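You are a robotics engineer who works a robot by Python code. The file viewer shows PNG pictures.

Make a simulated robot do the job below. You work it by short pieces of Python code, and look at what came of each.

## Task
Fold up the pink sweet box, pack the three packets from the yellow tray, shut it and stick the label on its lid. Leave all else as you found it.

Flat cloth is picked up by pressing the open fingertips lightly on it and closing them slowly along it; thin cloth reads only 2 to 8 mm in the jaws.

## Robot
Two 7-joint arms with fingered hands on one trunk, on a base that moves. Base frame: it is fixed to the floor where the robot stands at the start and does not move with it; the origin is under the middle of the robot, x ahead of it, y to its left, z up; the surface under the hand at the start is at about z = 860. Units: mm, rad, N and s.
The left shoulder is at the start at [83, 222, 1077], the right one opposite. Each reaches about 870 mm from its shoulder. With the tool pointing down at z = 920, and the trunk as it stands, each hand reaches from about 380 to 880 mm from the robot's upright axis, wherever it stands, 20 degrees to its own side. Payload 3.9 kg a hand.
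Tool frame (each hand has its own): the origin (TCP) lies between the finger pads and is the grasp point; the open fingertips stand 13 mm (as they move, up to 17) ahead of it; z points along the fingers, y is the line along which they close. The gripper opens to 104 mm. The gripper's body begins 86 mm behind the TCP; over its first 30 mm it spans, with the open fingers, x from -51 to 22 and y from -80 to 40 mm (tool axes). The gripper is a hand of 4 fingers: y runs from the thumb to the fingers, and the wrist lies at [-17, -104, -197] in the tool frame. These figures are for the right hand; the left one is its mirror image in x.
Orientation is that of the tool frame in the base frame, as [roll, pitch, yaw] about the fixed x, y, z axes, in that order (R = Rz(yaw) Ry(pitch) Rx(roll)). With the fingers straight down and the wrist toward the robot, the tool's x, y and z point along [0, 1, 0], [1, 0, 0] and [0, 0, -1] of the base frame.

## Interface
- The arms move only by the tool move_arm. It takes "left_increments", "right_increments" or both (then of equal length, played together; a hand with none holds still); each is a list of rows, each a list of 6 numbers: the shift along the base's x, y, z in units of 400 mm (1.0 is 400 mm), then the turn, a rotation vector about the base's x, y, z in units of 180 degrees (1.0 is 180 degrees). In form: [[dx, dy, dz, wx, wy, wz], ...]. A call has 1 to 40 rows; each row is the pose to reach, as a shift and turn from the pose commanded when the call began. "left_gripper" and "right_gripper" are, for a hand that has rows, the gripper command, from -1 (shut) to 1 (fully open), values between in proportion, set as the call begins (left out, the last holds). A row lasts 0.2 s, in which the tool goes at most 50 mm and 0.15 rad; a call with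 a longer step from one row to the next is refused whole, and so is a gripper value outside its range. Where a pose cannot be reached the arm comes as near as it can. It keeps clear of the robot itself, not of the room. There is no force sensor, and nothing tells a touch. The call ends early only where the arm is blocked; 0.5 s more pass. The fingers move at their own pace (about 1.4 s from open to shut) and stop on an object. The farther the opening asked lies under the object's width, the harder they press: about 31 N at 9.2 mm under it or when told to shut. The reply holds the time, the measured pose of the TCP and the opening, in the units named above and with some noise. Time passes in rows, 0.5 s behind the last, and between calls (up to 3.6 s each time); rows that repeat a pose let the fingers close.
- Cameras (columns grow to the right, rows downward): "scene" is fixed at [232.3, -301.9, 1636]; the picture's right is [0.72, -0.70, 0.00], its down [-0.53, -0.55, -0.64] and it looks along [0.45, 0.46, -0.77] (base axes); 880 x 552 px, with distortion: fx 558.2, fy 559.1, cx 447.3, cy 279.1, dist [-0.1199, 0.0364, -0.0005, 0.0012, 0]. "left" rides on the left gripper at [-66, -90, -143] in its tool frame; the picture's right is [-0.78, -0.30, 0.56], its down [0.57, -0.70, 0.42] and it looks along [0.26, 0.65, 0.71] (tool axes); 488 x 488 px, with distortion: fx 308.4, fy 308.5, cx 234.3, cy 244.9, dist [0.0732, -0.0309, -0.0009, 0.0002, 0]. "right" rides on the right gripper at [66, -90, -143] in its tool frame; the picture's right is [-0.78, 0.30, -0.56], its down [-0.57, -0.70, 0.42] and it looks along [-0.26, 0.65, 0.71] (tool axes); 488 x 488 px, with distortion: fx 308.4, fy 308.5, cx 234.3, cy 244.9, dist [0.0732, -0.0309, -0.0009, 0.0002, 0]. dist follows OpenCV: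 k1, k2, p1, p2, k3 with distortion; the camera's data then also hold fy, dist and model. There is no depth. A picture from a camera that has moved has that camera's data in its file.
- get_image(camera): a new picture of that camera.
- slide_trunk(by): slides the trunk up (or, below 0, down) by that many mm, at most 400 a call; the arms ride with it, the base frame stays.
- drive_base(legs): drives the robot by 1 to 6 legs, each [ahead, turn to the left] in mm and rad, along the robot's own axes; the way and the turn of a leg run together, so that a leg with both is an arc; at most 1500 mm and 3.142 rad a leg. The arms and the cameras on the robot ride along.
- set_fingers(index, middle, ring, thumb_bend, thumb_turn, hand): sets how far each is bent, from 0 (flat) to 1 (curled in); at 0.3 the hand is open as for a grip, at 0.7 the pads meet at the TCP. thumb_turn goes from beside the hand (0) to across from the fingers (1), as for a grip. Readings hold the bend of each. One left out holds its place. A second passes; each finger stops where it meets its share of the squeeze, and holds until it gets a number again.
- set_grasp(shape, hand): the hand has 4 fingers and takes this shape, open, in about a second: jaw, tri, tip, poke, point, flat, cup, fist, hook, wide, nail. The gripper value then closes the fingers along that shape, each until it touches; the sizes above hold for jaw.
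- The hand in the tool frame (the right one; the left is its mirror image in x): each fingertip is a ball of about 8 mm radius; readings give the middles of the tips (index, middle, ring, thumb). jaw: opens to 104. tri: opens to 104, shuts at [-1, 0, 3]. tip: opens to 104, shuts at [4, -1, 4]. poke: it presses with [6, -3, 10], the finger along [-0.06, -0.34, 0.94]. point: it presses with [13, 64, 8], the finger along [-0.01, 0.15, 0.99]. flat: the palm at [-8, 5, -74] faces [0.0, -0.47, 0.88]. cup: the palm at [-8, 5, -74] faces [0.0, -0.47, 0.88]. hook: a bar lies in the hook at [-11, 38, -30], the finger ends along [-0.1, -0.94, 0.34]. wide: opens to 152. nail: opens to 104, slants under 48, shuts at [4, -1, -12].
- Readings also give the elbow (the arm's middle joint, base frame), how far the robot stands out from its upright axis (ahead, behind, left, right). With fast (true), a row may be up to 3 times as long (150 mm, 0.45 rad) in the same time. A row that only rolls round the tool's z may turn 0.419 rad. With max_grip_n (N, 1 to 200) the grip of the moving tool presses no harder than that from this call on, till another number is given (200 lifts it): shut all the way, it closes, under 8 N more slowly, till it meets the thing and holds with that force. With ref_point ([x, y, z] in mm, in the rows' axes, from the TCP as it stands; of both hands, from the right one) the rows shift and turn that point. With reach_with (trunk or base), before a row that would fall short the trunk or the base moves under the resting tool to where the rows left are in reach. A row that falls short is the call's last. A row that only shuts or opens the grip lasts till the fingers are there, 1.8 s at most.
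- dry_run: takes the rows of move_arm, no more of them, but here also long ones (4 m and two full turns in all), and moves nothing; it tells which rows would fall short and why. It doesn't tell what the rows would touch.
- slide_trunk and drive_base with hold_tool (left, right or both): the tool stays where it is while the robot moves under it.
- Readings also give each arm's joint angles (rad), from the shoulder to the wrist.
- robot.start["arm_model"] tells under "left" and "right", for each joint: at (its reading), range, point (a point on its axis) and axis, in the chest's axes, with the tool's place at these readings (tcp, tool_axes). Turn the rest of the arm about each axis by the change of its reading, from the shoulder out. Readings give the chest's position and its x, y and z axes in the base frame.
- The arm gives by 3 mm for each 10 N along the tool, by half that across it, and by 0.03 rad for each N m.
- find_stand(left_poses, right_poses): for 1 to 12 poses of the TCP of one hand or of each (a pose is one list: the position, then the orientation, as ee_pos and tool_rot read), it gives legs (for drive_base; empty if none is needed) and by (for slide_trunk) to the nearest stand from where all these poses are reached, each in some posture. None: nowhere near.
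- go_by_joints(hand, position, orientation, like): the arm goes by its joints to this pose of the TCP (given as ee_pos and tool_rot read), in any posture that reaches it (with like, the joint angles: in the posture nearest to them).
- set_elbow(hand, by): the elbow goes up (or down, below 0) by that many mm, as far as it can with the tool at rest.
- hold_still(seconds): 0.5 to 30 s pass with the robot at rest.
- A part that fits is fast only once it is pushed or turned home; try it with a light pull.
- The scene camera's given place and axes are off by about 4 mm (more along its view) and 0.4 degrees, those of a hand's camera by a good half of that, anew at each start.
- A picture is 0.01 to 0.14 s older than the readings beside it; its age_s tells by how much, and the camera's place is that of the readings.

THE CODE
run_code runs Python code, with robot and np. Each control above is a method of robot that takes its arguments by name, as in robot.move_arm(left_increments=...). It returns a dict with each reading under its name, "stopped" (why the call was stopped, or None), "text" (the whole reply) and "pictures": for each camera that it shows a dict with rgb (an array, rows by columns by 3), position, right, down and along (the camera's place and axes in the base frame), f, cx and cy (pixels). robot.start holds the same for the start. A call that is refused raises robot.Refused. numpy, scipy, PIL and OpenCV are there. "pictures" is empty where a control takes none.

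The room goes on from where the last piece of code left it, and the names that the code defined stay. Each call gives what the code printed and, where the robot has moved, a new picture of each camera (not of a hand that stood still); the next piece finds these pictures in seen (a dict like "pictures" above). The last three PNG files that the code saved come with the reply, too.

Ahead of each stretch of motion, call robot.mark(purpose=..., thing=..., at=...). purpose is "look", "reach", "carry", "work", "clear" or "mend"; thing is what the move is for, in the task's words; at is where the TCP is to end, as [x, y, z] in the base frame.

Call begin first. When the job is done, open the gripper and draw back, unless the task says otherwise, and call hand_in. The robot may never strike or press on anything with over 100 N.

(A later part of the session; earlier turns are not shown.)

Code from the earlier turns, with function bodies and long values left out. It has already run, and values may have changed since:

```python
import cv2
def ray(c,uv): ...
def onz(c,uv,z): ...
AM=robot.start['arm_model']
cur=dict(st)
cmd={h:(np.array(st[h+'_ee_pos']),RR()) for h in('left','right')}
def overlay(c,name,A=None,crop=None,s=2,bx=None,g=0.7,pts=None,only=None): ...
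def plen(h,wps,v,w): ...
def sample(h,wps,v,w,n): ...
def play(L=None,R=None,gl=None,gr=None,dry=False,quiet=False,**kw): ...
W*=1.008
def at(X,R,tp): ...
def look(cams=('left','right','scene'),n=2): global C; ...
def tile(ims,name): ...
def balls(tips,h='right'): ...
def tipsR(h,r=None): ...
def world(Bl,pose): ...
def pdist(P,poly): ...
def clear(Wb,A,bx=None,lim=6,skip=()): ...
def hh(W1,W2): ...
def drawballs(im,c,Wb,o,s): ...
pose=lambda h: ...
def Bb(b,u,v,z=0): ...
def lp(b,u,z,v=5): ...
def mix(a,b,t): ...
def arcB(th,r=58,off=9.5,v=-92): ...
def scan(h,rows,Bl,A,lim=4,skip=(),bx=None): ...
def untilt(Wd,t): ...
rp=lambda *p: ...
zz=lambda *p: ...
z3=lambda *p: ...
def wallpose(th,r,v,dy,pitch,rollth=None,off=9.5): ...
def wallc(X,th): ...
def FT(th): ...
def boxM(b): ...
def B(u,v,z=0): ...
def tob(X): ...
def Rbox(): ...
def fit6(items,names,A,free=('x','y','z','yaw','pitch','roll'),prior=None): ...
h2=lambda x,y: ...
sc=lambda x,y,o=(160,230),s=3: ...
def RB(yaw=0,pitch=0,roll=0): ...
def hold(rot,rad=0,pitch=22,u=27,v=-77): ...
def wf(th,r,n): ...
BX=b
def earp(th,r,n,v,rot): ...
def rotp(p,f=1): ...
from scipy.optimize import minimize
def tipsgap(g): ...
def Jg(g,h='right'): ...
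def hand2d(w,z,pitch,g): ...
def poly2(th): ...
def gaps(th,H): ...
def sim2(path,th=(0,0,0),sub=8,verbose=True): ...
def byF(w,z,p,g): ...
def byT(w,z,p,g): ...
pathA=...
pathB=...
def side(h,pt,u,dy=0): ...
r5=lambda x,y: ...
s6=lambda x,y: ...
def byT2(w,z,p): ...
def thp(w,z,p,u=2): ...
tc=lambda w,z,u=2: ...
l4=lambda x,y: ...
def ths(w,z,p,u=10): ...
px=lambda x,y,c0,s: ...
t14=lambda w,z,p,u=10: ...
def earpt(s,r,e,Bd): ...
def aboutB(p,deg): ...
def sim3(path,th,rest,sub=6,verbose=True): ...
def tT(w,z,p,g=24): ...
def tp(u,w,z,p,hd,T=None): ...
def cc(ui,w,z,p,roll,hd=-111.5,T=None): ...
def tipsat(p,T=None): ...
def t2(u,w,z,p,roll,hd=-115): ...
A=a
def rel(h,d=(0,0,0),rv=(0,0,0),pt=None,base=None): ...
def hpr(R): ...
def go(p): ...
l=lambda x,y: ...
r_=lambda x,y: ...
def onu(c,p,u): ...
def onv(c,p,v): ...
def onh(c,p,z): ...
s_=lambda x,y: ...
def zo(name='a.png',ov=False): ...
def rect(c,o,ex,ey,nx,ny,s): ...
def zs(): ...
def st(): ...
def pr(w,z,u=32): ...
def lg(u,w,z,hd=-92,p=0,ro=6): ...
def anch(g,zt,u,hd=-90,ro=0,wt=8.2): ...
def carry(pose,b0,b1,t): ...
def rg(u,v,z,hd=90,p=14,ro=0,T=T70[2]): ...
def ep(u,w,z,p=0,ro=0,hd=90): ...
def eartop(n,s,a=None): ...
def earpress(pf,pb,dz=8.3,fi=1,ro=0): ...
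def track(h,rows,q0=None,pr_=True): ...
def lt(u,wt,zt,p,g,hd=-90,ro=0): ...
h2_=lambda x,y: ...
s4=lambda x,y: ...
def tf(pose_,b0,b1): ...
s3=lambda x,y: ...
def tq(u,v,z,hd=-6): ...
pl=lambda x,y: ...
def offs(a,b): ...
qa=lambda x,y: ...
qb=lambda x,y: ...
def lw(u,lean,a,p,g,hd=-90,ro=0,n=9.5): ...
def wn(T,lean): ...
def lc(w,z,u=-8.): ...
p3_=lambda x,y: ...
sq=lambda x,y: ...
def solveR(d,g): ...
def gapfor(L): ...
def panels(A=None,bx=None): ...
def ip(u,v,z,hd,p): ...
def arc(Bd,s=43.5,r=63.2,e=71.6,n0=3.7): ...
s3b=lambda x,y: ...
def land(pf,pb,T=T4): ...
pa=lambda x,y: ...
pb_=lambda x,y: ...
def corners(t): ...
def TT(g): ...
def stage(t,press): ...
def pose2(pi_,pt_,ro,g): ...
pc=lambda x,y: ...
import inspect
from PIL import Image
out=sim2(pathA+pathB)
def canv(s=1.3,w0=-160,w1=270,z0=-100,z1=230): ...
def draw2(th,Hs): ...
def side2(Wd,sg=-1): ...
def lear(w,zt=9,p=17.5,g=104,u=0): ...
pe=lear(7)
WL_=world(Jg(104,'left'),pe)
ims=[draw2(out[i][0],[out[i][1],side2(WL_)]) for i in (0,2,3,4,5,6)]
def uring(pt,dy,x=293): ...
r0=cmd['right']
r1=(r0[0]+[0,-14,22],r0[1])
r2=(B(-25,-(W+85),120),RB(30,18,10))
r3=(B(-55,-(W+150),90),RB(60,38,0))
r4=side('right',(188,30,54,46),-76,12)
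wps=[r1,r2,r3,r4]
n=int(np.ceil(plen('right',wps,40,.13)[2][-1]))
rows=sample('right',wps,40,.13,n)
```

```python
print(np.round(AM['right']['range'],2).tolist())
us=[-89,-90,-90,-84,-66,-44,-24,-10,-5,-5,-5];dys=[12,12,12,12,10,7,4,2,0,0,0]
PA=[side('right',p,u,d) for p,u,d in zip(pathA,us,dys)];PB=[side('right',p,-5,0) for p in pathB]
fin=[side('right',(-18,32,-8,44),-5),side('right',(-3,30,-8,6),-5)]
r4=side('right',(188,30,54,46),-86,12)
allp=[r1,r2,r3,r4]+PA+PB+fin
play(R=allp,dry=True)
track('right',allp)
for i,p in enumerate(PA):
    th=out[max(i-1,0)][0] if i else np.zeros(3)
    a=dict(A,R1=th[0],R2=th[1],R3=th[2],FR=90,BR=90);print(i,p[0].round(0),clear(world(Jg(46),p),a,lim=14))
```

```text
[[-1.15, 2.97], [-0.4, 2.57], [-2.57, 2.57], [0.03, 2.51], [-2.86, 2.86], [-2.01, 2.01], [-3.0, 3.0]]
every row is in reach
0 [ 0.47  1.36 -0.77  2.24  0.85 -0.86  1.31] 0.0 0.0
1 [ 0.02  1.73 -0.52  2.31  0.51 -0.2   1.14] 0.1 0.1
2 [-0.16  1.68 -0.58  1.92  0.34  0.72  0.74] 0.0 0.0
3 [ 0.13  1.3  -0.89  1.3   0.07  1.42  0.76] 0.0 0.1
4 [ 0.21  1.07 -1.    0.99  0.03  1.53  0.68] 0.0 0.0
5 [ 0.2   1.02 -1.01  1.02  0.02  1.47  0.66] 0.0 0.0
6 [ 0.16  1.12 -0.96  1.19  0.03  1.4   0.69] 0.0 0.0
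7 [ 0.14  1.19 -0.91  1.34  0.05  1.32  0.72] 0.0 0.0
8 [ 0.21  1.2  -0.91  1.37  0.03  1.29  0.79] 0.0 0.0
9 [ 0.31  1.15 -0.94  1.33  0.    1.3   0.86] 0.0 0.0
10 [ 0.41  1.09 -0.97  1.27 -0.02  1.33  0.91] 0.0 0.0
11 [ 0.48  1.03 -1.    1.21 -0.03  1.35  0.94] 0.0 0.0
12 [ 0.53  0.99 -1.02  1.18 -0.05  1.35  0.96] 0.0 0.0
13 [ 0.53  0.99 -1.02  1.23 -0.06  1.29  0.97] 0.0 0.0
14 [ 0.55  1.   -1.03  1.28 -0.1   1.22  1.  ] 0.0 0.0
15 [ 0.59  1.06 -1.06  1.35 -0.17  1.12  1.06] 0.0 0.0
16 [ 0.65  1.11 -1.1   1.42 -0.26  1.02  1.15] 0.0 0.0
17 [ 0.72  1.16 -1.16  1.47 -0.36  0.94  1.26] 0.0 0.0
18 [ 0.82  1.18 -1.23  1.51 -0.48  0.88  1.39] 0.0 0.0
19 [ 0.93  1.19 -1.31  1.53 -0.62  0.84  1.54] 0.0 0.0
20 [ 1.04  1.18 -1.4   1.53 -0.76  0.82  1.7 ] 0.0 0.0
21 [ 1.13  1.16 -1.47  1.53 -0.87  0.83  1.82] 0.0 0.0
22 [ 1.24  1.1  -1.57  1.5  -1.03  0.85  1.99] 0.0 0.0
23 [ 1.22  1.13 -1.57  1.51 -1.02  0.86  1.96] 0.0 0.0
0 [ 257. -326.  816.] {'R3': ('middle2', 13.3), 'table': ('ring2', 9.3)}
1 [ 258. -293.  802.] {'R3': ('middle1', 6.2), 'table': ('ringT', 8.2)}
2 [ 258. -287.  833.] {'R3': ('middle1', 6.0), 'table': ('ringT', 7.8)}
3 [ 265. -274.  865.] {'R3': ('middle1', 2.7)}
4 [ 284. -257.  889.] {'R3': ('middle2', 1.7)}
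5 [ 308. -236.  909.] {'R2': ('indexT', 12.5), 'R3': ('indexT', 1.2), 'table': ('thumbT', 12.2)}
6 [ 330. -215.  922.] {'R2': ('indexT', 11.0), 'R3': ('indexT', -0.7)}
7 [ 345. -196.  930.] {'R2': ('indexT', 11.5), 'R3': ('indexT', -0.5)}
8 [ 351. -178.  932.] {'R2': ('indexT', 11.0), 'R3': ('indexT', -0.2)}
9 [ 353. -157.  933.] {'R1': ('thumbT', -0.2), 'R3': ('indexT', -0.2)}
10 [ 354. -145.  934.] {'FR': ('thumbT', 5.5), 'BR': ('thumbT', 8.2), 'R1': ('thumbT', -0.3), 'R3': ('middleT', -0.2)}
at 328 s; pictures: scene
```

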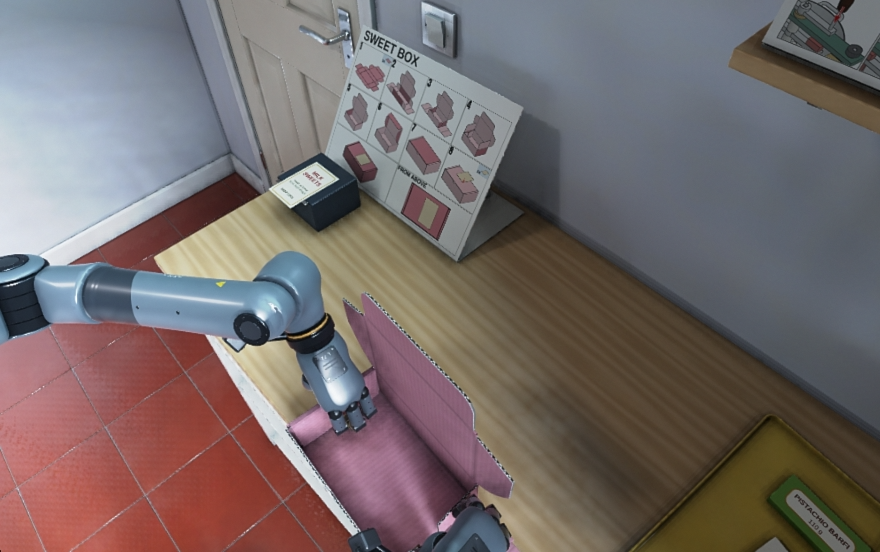

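```python
def sideR(pt,u,dy=0,ro=0):
    w,z,p,g=pt;return (B(u,-(W+w),z),RB(90-dy,p,ro))
def sim3d(rows,g=46,th=(0,0,0),rest=(0,0,0),h='right',sg=-1,verbose=True):
    th=np.array(th,float);rest=np.array(rest,float);k=1.26*np.pi/180;res=[]
    for j,p in enumerate(rows):
        S,N=world(Jg(g,h),p);b=tob(S[:,:3]);Hh=np.c_[sg*b[:,1]-W,b[:,2],S[:,3]];off=np.maximum(0,np.abs(b[:,0])-69.5)
        def gp(x):
            g2,P=gaps(x,Hh);d=g2+Hh[:,2]+1;return np.hypot(d,off)-Hh[:,2]-1,d
        def E(x): return .5*k*((x-rest)@(x-rest))+.5*3*(np.minimum(gp(x)[0],0)**2).sum()+.5*5*max(0,x[0]-91.6)**2
        for _ in range(2): th=minimize(E,th,method='L-BFGS-B',bounds=[(max(0,v-3),v+5) for v in th]).x
        g3,d=gp(th);c={}
        for i in np.where(g3<0)[0]: c[str(N[i])]=(round(-3*g3[i],2),round(float(np.degrees(np.arctan2(off[i],d[i])))))
        res.append(th.copy())
        tb=(np.hypot(np.maximum(0,310-S[:,0]),np.maximum(0,S[:,2]-860))-S[:,3]);i=tb.argmin()
        if verbose and j%verbose==0: print(j,tob(p[0]).round(0),th.round(0),{k_:(float(v[0]),v[1]) for k_,v in c.items()},'table',N[i],round(tb[i],1))
    return res
ros=[-16,-16,-16,-16,-14,-10,-4,0,0,0,0];us=[-90,-91,-91,-85,-68,-46,-25,-10,-5,-5,-5]
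pA=[(184,-40,55,46),(152,-56,56,46)]+list(pathA[2:])
PA=[sideR(p,u,d,ro) for p,u,d,ro in zip(pA,us,dys,ros)]
r4=sideR((190,30,54,46),-86,12,-12)
sv=cmd['right'];cmd['right']=r4
rows=sample('right',PA[:7],10,.1,48);cmd['right']=sv
_=sim3d(rows,verbose=2)
```

```text
0 [[ -86. -305.   24.]] [0. 0. 0.] {} table thumbT 41.6
2 [[ -87. -304.   13.]] [0. 0. 0.] {} table thumbT 41.9
4 [[ -88. -303.    2.]] [0. 0. 0.] {} table ringT 34.4
6 [[ -88. -302.  -10.]] [0. 0. 0.] {} table ringT 26.3
8 [[ -89. -301.  -21.]] [0. 0. 0.] {} table ringT 20.2
10 [[ -90. -300.  -33.]] [0. 0. 0.] {} table ringT 17.8
12 [[ -90. -296.  -42.]] [0. 0. 0.] {} table ringT 18.2
14 [[ -90. -286.  -47.]] [0. 0. 0.] {} table ringT 17.8
16 [[ -91. -275.  -52.]] [1. 1. 1.] {'ring2': (0.01, 0)} table ringT 17.5
18 [[ -91. -267.  -54.]] [3. 1. 1.] {'ring1': (0.03, 12)} table ringT 17.2
20 [[ -91. -263.  -43.]] [6. 3. 3.] {'ring1': (0.05, 12)} table ringT 17.0
22 [[ -91. -260.  -32.]] [9. 5. 4.] {'ring1': (0.13, 29)} table ringT 17.1
24 [[ -90. -256.  -21.]] [12.  7.  6.] {'ring1': (0.13, 20)} table ringT 19.2
26 [[ -88. -251.  -11.]] [15.  8.  8.] {'ring1': (0.15, 9)} table ringT 24.5
28 [[ -86. -247.   -0.]] [18. 10.  9.] {'ring1': (0.18, 0)} table ringT 31.9
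30 [[ -81. -241.    8.]] [21. 12. 11.] {'ring1': (0.2, 0)} table thumbT 30.0
32 [[ -76. -235.   16.]] [27. 11. 10.] {'middle2': (0.32, 13)} table thumbT 24.1
34 [[ -70. -229.   24.]] [31. 13. 11.] {'middle2': (0.36, 0)} table thumbT 18.1
36 [[ -63. -223.   31.]] [35. 15. 13.] {'middle2': (0.41, 0)} table thumbT 12.2
38 [[ -57. -216.   37.]] [38. 16. 14.] {'middle2': (0.46, 0)} table thumbT 8.7
40 [[ -50. -209.   43.]] [41. 18. 16.] {'middle2': (0.51, 0)} table thumbT 9.8
42 [[ -43. -202.   48.]] [45. 19. 16.] {'indexT': (0.09, 0), 'middle2': (0.49, 0)} table thumbT 14.0
44 [[ -36. -194.   53.]] [52. 17. 13.] {'indexT': (0.54, 0), 'middle2': (0.2, 0)} table thumbT 18.4
46 [[ -29. -186.   58.]] [58. 16. 12.] {'indexT': (0.86, 0)} table thumbT 22.9
at 328 s; pictures: none, as the robot has not moved
```

```python
r4=sideR((190,30,54,46),-82,12,-12)
robot.mark(purpose='reach',thing='right side wall of the sweet box',at=[float(x) for x in r4[0]])
rows=[r1];sv=cmd['right'];cmd['right']=r1;n=int(np.ceil(plen('right',[r2,r3,r4],42,.135)[2][-1]));rows+=sample('right',[r2,r3,r4],42,.135,n);cmd['right']=sv
print(len(rows));scan('right',rows,Jg(48),A,lim=8)
play(R=rows,gr=46,max_grip_n=200)
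C=look(n=3)
A.update(FR=62,BR=75)
tile([overlay(C['left'],None,A,s=2),overlay(C['right'],None,A,s=2)],'a.png')
overlay(C['scene'],'b.png',A,crop=(180,270,620,552),s=4)
```

```text
14
t 331.4 stopped None chest [-177.0, -0.8, 1225.4]
right [262.5, -334.8, 893.5] err [-0.6 -0.8  1.1] [ 0.006 -0.002 -0.002] gap 43.2 jaw q [0.02, 1.21, -0.68, 1.27, -0.07, 1.44, 0.64]
    tips [[10.5, 31.0, 3.9], [-11.6, 29.7, 4.5], [-32.2, 32.3, 0.6], [-0.3, -31.7, 3.5]] bend [0.52, 0.52, 0.52, 0.53, 1.0]
    base [[254.0, -310.2, 913.7], [274.9, -316.6, 917.0], [292.9, -323.5, 925.5], [264.0, -351.5, 866.4]]
at 331 s; pictures: scene, right, a.png, b.png
```

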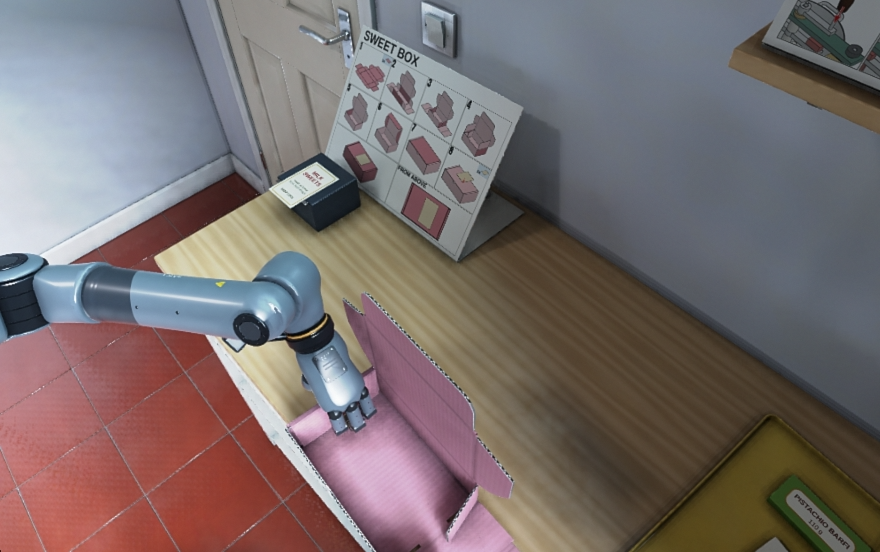

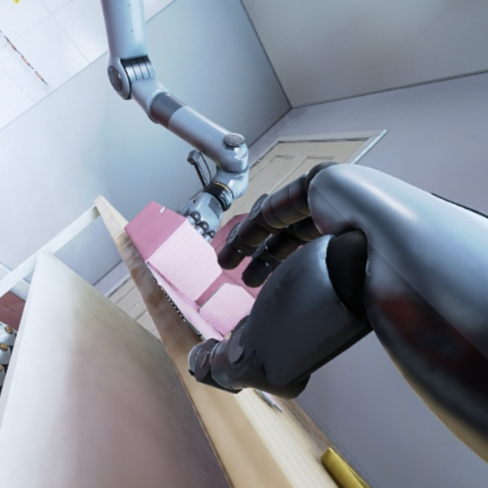

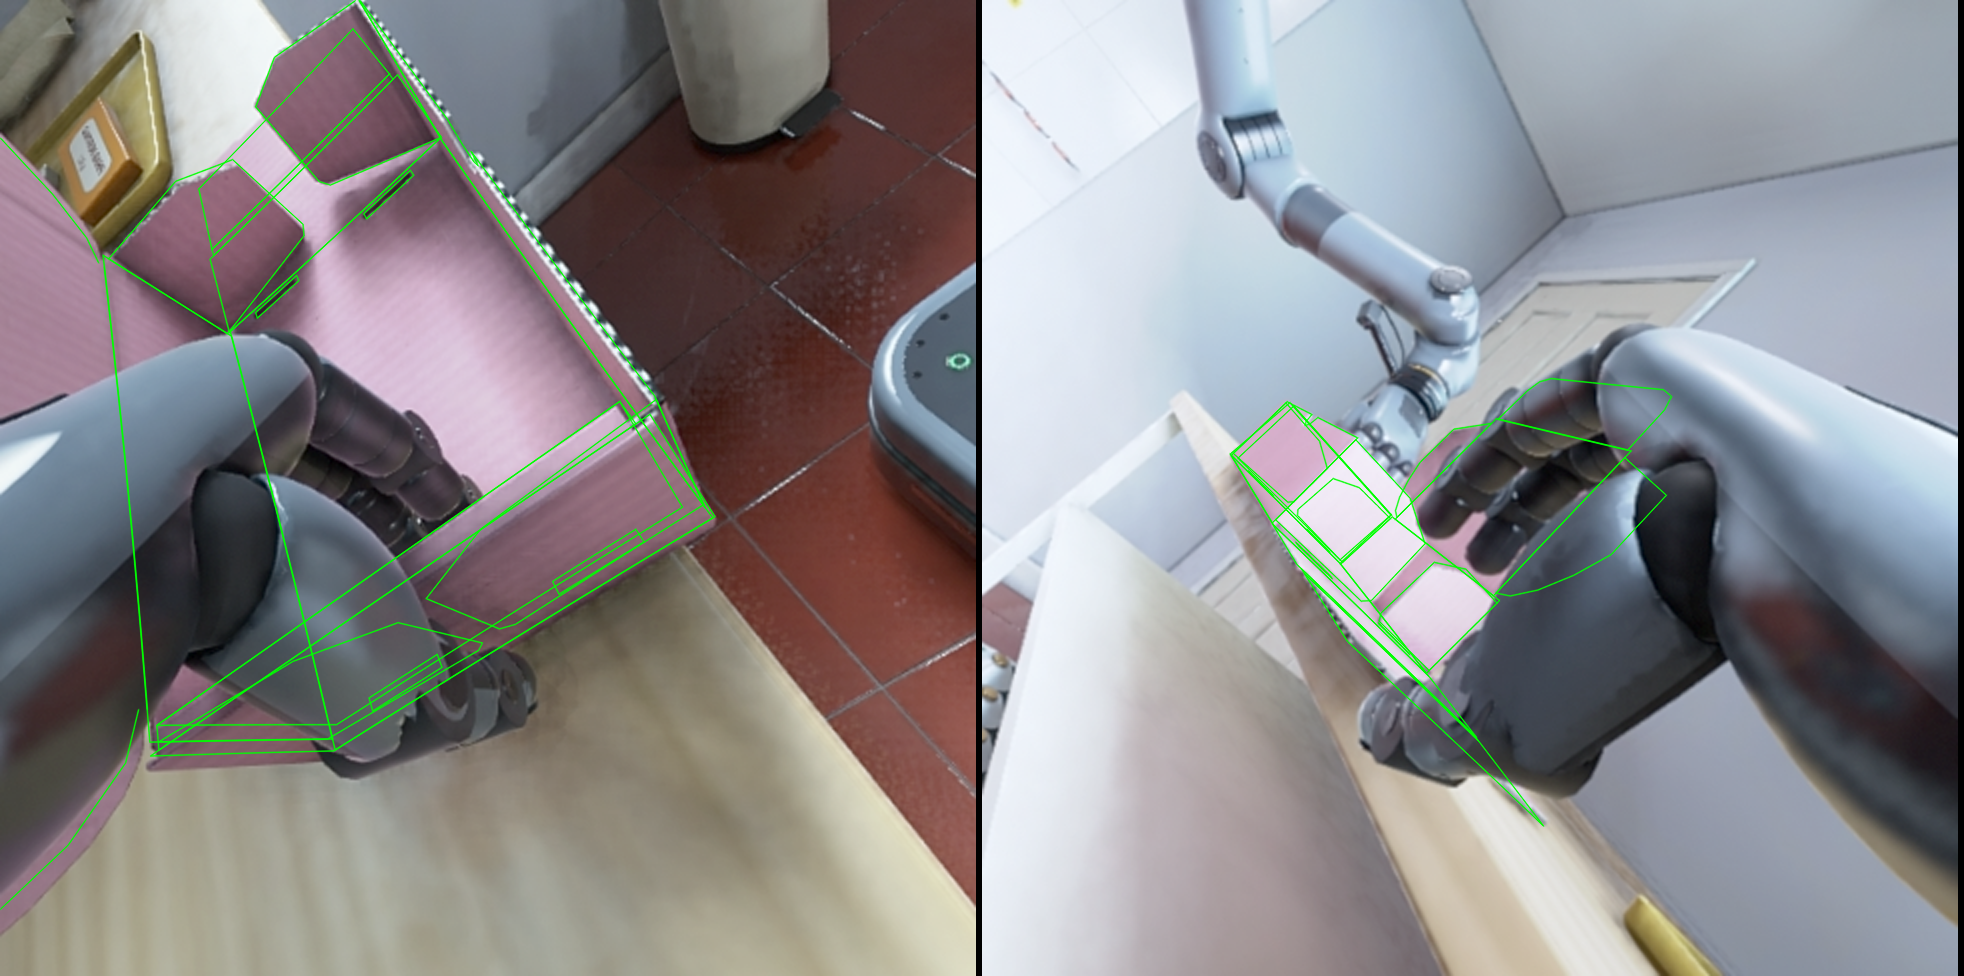

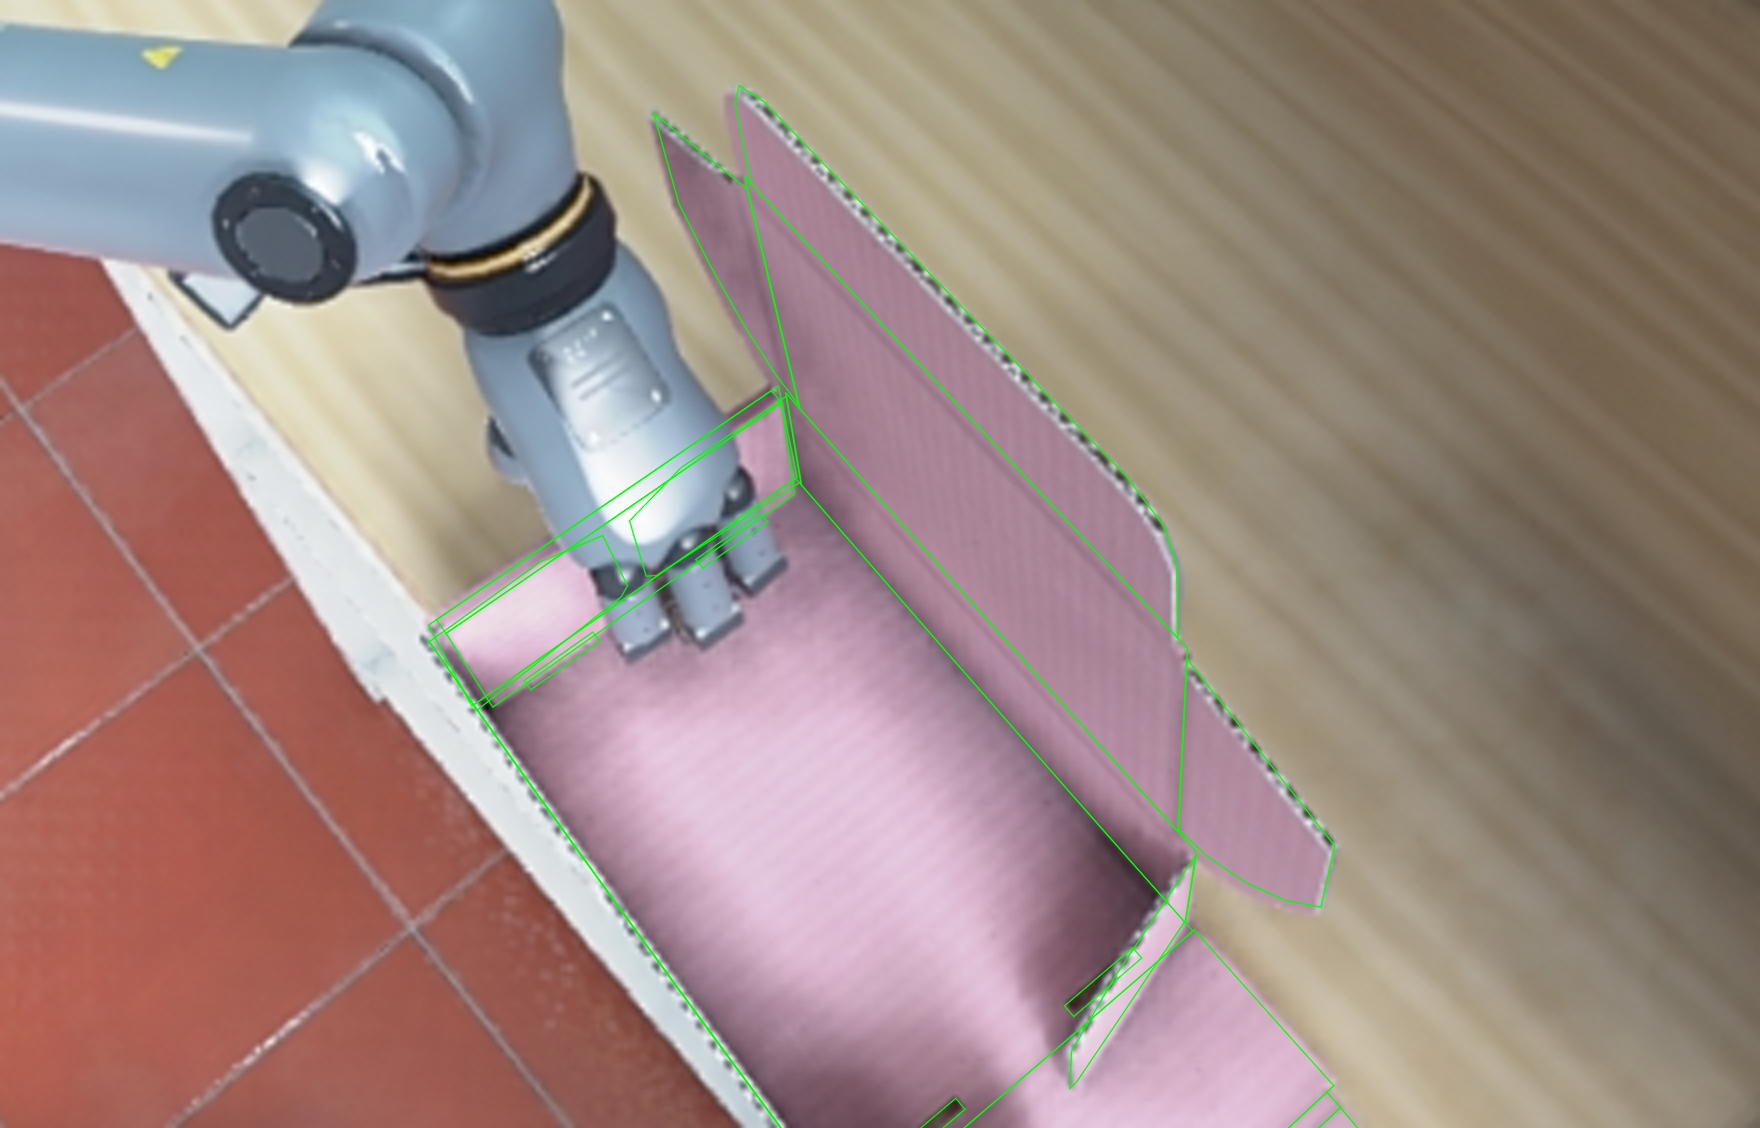

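```python
cs,cr=C['scene'],C['right']
print(onz(cs,(275,444.5),0),onz(cs,(352.5,532.5),0),onz(cs,(276.5,444),80))
print(cr['position'])
for x in (310,320,335,350):
    for pxl in [(40,252),(90,290),(160,350)]:
        d=ray(cr,pxl);d=d[1] if isinstance(d,tuple) else d;d=np.ravel(d);t=(x-cr['position'][0])/d[0];print(x,(np.array(cr['position'])+t*d).round(0),end=' ')
    print()
E=np.array([[310,y,z] for y in np.linspace(-400,595,30) for z in (860.5,835)])
overlay(cr,'a.png',None,s=3,pts=E)
A.update(F=87,B=89)
l0=cmd['left']
T104=tipsgap(104)*[-1,1,1]
l1=(l0[0]+[0,0,12],l0[1]);l2=lt(-9,45,92,2,104)
l3=lear(-100,78,12);l4=lear(25,58,21);l5=lear(50,40,21);l6=lear(50,16,21);l7=lear(6,13,21);l8=lear(6,5.5,21)
for p in (l1,l2,l3,l4,l5,l6,l7,l8): print(tob(T104@p[1].T+p[0]).round(0)[[1,3]].tolist())
wps=[l1,l2,l3,l4,l5,l6];n=int(np.ceil(plen('left',wps,40,.13)[2][-1]));rows=sample('left',wps,40,.13,n);print(n)
scan('left',sample('left',wps,40,.13,3*n),Jg(104,'left'),A,lim=8)
play(L=rows+[l7,l8],dry=True);_=track('left',[l1,l2,l3,l4,l5,l6,l7,l8])
```

```text
[[327.98468375 570.7094487    0.        ]] [[338.06160678 195.39502614   0.        ]] [[327.455957   526.22946573  80.        ]]
[ 153.56805073 -476.40742997  888.75392698]
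310 [310. 478. 643.] 310 [310. -20. 772.] 310 [ 310. -250.  828.] 
320 [320. 539. 627.] 320 [320.   9. 764.] 320 [ 320. -236.  824.] 
335 [335. 630. 604.] 335 [335.  53. 753.] 335 [ 335. -214.  818.] 
350 [350. 722. 580.] 350 [350.  97. 742.] 350 [ 350. -192.  812.] 
[[5.0, 56.0, 28.0], [-6.0, 174.0, 47.0]]
[[2.0, 41.0, 94.0], [-9.0, 160.0, 92.0]]
[[0.0, -15.0, 100.0], [-11.0, 102.0, 78.0]]
[[0.0, -140.0, 98.0], [-11.0, -28.0, 58.0]]
[[0.0, -165.0, 80.0], [-11.0, -53.0, 40.0]]
[[0.0, -165.0, 56.0], [-11.0, -53.0, 16.0]]
[[-0.0, -121.0, 54.0], [-11.0, -9.0, 13.0]]
[[-0.0, -121.0, 46.0], [-11.0, -9.0, 6.0]]
8
left 8 {'L1': ('thumbT', 2.4), 'L2': ('thumbT', 2.1), 'L3': ('thumbT', 2.7)}
left 9 {'L2': ('thumbT', 3.4), 'L3': ('thumbT', 3.4)}
left 23 {'base': ('thumbT', 6.6), 'FR': ('index2', 7.3)}
every row is in reach
0 [ 0.87  0.81 -0.9   1.73  1.5  -1.26 -0.72] 0.0 0.0
1 [ 0.84  0.86 -0.76  1.79  1.66 -1.26 -0.76] 0.0 0.0
2 [ 0.8   0.76 -0.74  1.77  1.69 -1.15 -0.78] 0.0 0.0
3 [ 0.84  0.49 -0.83  1.64  1.6  -0.97 -0.75] 0.0 0.0
4 [ 0.85  0.42 -0.87  1.57  1.57 -0.93 -0.76] 0.0 0.0
5 [ 0.83  0.4  -0.89  1.53  1.57 -0.91 -0.81] 0.0 0.0
6 [ 0.78  0.5  -0.84  1.58  1.62 -0.95 -0.87] 0.0 0.0
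7 [ 0.77  0.49 -0.84  1.57  1.62 -0.95 -0.89] 0.0 0.0
at 331 s; pictures: scene, a.png
```

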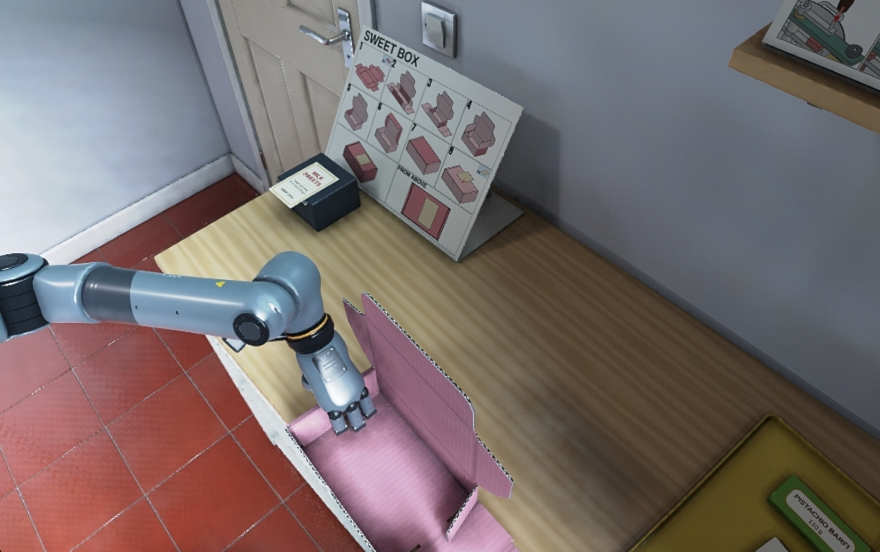

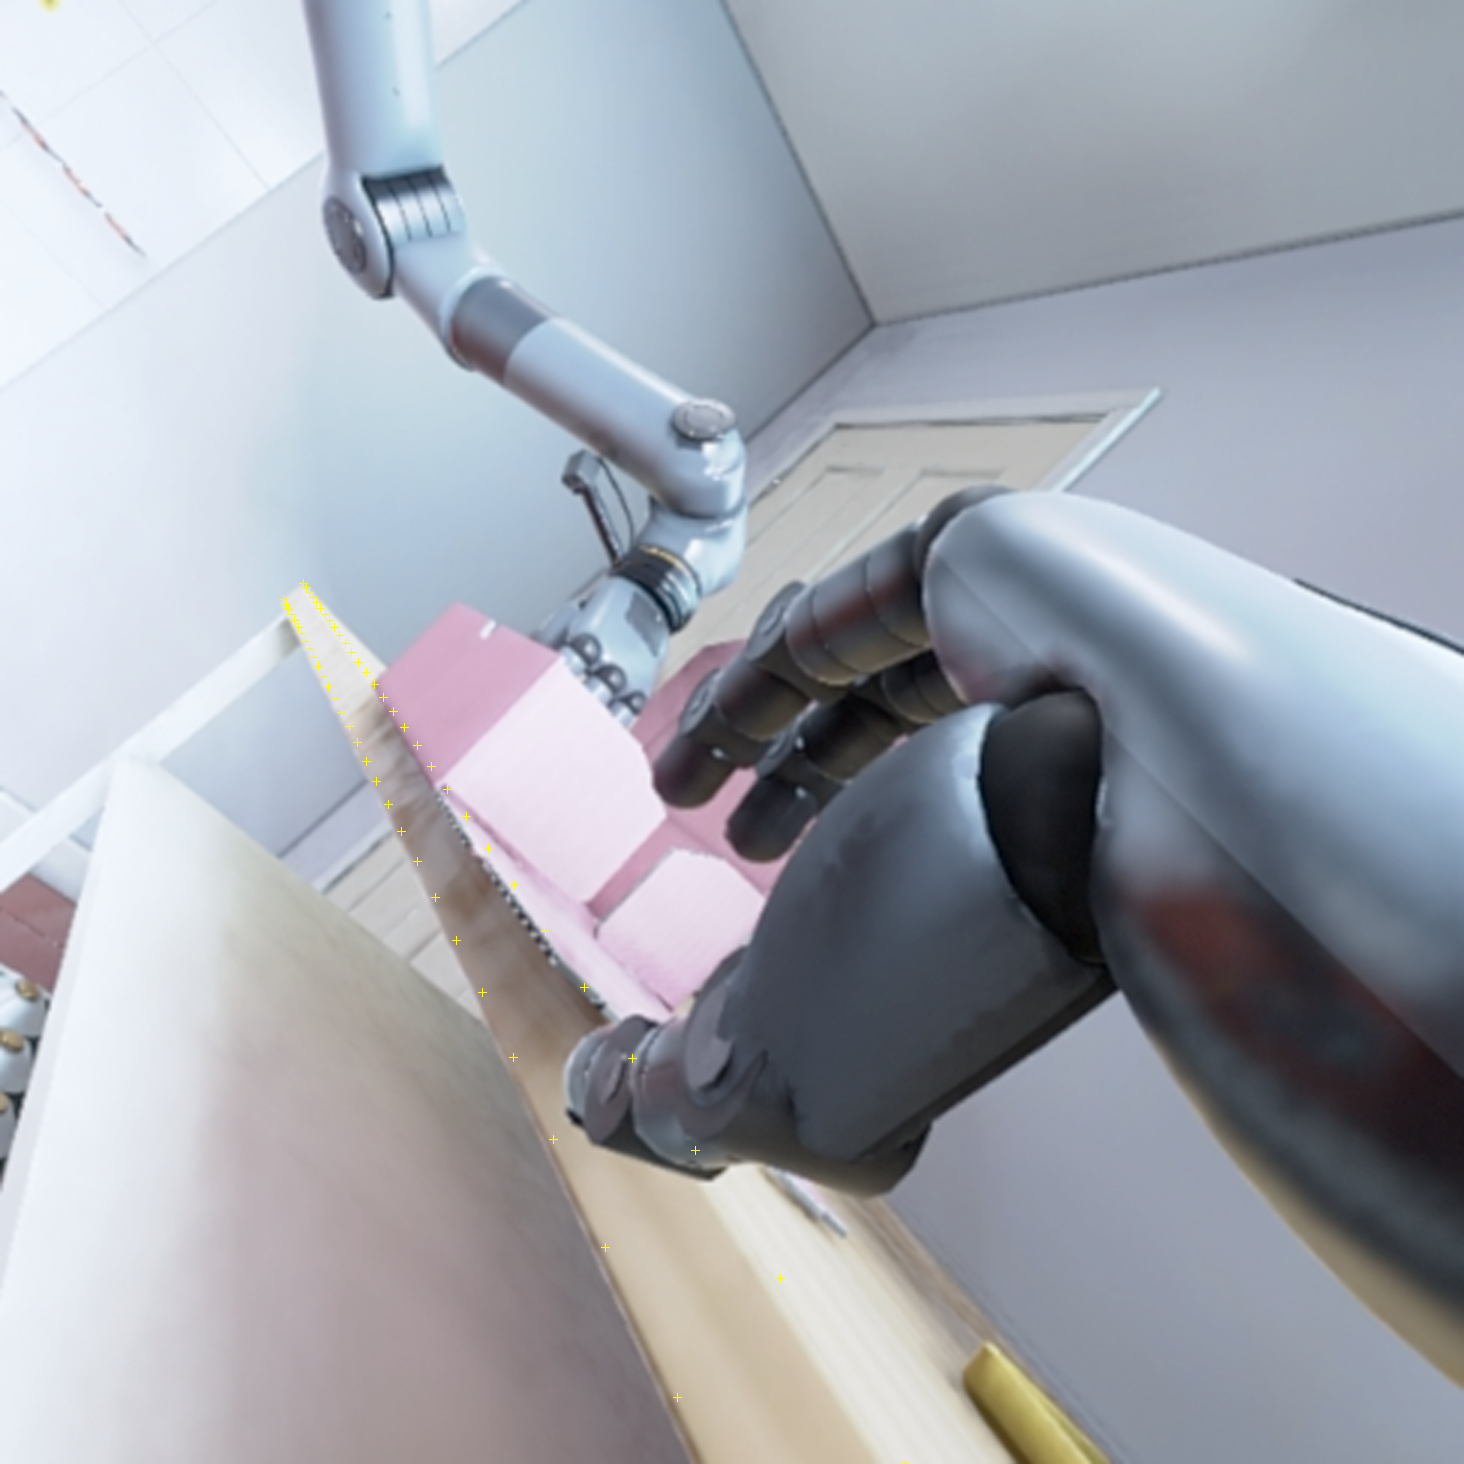

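```python
print(tob(l0[0])-[0,W,0])
l1=(B(-6,W-3,60),RB(-90,-5));l2=(B(-9,W-5,98),RB(-90,0));l3=lear(-95,94,10)
l4=lear(28,60,21);l5=lear(52,38,21);l6=lear(50,18,21);l7=lear(7,13,21);l8=lear(6,5.5,21)
rows=[l1,l2];sv=cmd['left'];cmd['left']=l2;wps=[l3,l4,l5,l6];n=int(np.ceil(plen('left',wps,36,.13)[2][-1]));rows+=sample('left',wps,36,.13,n)
cmd['left']=l6;rows2=sample('left',[l7],20,.1,3)+[l8];cmd['left']=sv
scan('left',sample('left',rows,10,.05,40),Jg(104,'left'),A,lim=7);scan('left',rows[:2],Jg(24,'left'),A,lim=7)
print(hh(world(Jg(104,'left'),l5),world(Jg(46),cmd['right'])))
robot.mark(purpose='reach',thing='right ears of the sweet box',at=[float(x) for x in l6[0]])
play(L=rows,gl=104,max_grip_n=200);st()
C=look(('left','scene'),n=2)
tile([overlay(C['left'],None,A,s=2),overlay(C['scene'],None,A,crop=(270,320,560,552),s=3.3)],'a.png')
```

```text
[[-5.9   -1.216 28.   ]]
left 0 {'L3': ('indexT', 6.8)}
('indexT', 'middle2', 111.1)
t 333.9 stopped None chest [-176.4, -0.7, 1221.6]
left [348.9, -141.7, 903.3] err [1.2 0.9 0.5] [ 0.009  0.013 -0.   ] gap 101.3 jaw q [0.85, 0.4, -0.89, 1.51, 1.58, -0.92, -0.81]
    tips [[-12.3, 59.3, 2.9], [11.0, 59.5, 4.2], [35.2, 58.9, 1.1], [-0.1, -60.2, 0.8]] bend [0.31, 0.3, 0.3, 0.34, 0.98]
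    base [[332.9, -197.3, 921.6], [356.1, -199.5, 920.1], [380.4, -199.6, 922.4], [352.4, -85.7, 881.4]]
L [[-21.9, -279.6, 59.2], [1.4, -280.2, 57.7], [25.6, -278.6, 60.0], [-10.2, -167.0, 19.0]] 
R [[-92.3, -397.9, 51.7], [-71.0, -402.8, 54.9], [-52.5, -408.5, 63.4], [-79.7, -438.5, 4.4]]
at 334 s; pictures: scene, left, a.png
```

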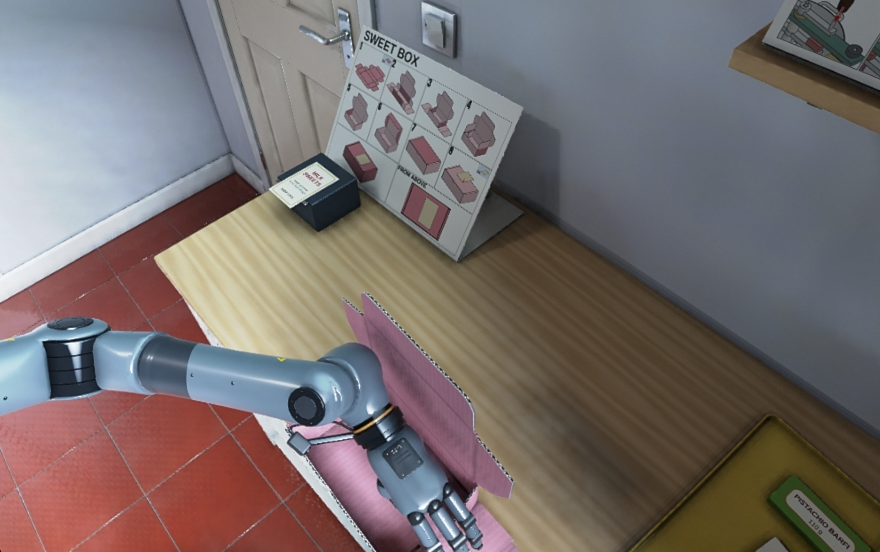

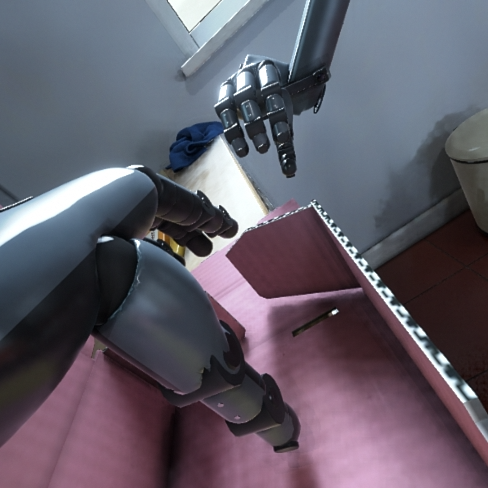

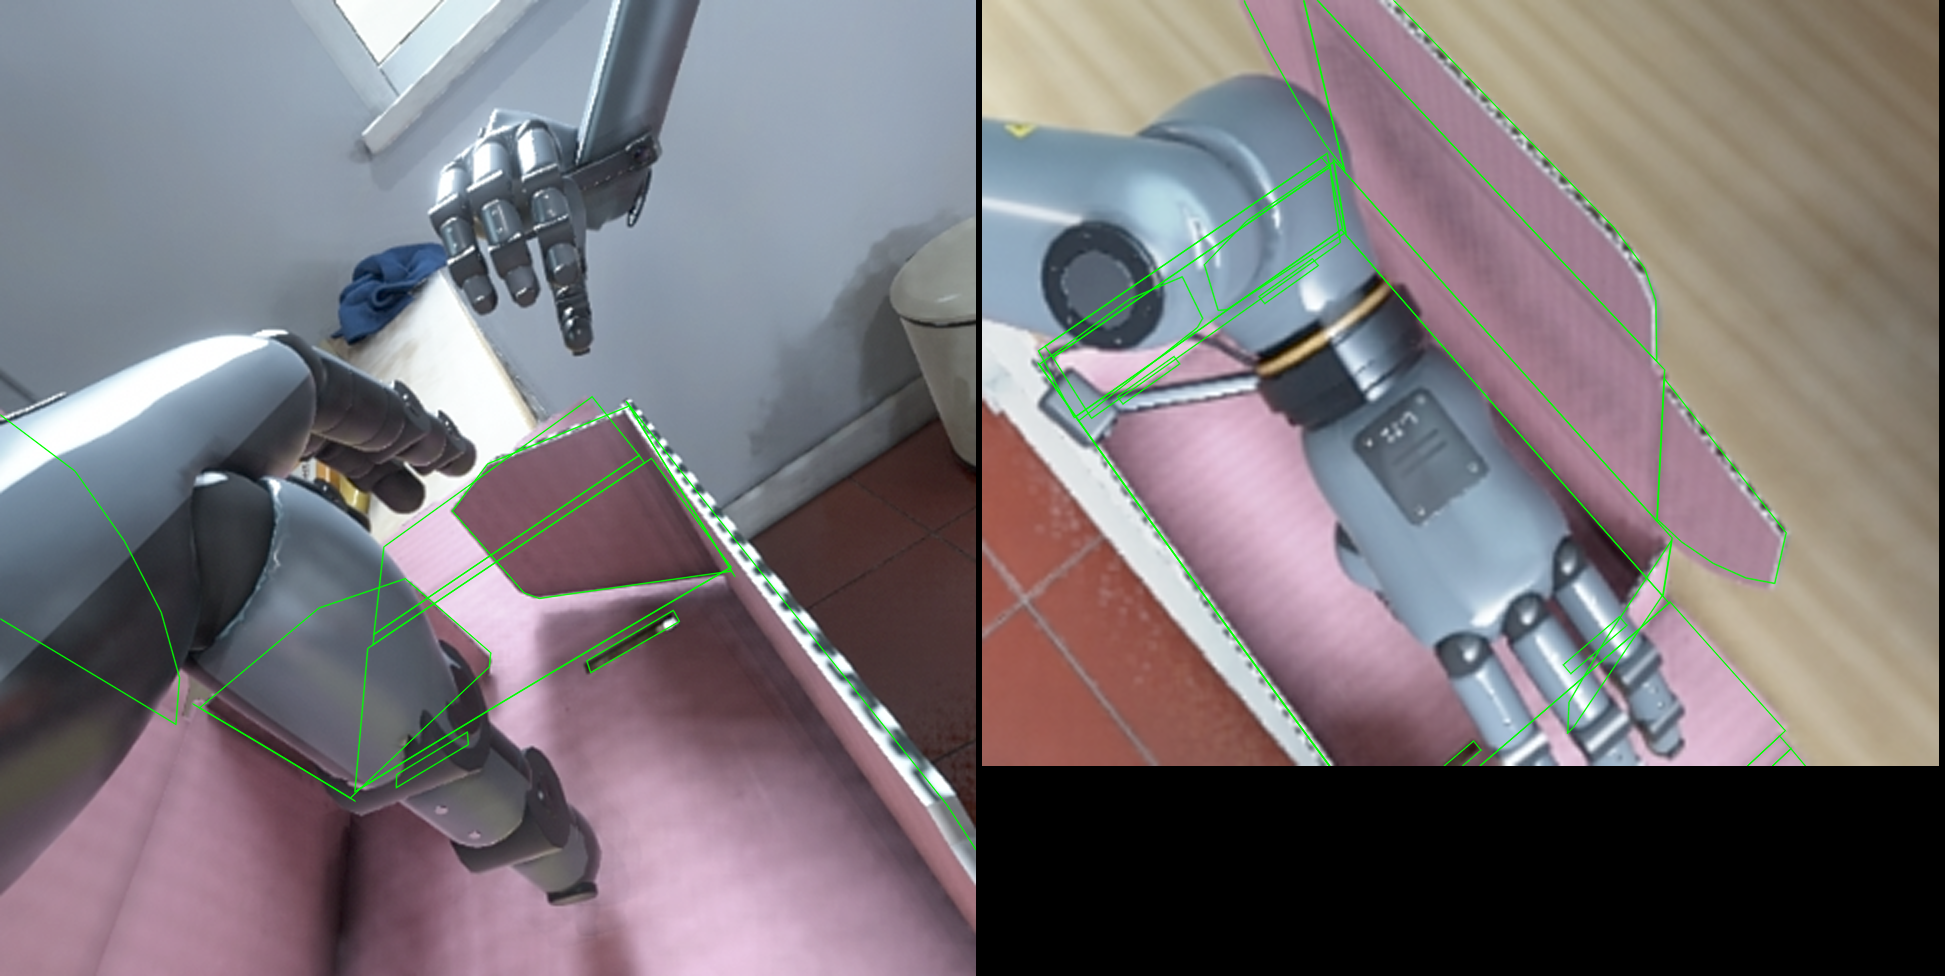

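```python
us=[-84,-84,-84,-80,-68,-48,-26,-10,-5,-5,-5]
PA=[sideR(p,u,d,ro) for p,u,d,ro in zip(pA,us,dys,ros)]
l7=lear(7,13,21);l8=lear(6,4.5,21)
rowsL=sample('left',[l7],20,.1,3)+[l8];rowsR=sample('right',[PA[0]],40,.1,4)
scan('right',rowsR,Jg(46),A,lim=8)
robot.mark(purpose='work',thing='right ears of the sweet box',at=[float(x) for x in l8[0]])
play(L=rowsL,R=rowsR);st()
C=look(n=2)
A.update(FR=91,BR=91)
tile([overlay(C['left'],None,A,s=2),overlay(C['right'],None,A,s=2)],'a.png');overlay(C['scene'],'b.png',A,crop=(270,320,560,552),s=4)
```

```text
t 335.1 stopped None chest [-176.7, -0.4, 1221.9]
left [349.7, -100.6, 893.7] err [-1.  -1.9  4.4] [0.01  0.009 0.004] gap 101.1 jaw q [0.78, 0.49, -0.85, 1.56, 1.62, -0.96, -0.87]
    tips [[-12.1, 59.8, 2.1], [11.0, 59.5, 4.2], [34.9, 59.7, 0.7], [-0.1, -60.2, 0.8]] bend [0.31, 0.3, 0.3, 0.3, 0.98]
    base [[334.1, -156.4, 912.8], [357.1, -158.4, 910.5], [381.0, -159.0, 913.6], [353.1, -44.6, 871.9]]
right [261.6, -328.7, 822.6] err [ 0.1 -0.9  0.2] [ 0.004  0.    -0.004] gap 43.2 jaw q [0.11, 1.03, -0.78, 1.01, -0.13, 1.53, 0.49]
    tips [[10.5, 31.0, 3.9], [-11.6, 29.7, 4.5], [-32.2, 32.3, 0.6], [-0.3, -31.7, 3.5]] bend [0.52, 0.52, 0.52, 0.53, 1.0]
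    base [[251.7, -304.0, 842.1], [272.4, -310.3, 846.8], [289.7, -317.2, 856.6], [265.0, -345.5, 795.7]]
L [[-23.6, -238.8, 50.4], [-0.5, -239.2, 48.1], [23.4, -238.0, 51.2], [-12.4, -125.9, 9.5]] 
R [[-95.5, -391.8, -20.3], [-74.4, -396.6, -15.6], [-56.6, -402.3, -5.8], [-79.3, -432.2, -66.7]]
at 335 s; pictures: scene, right, left, a.png, b.png
```

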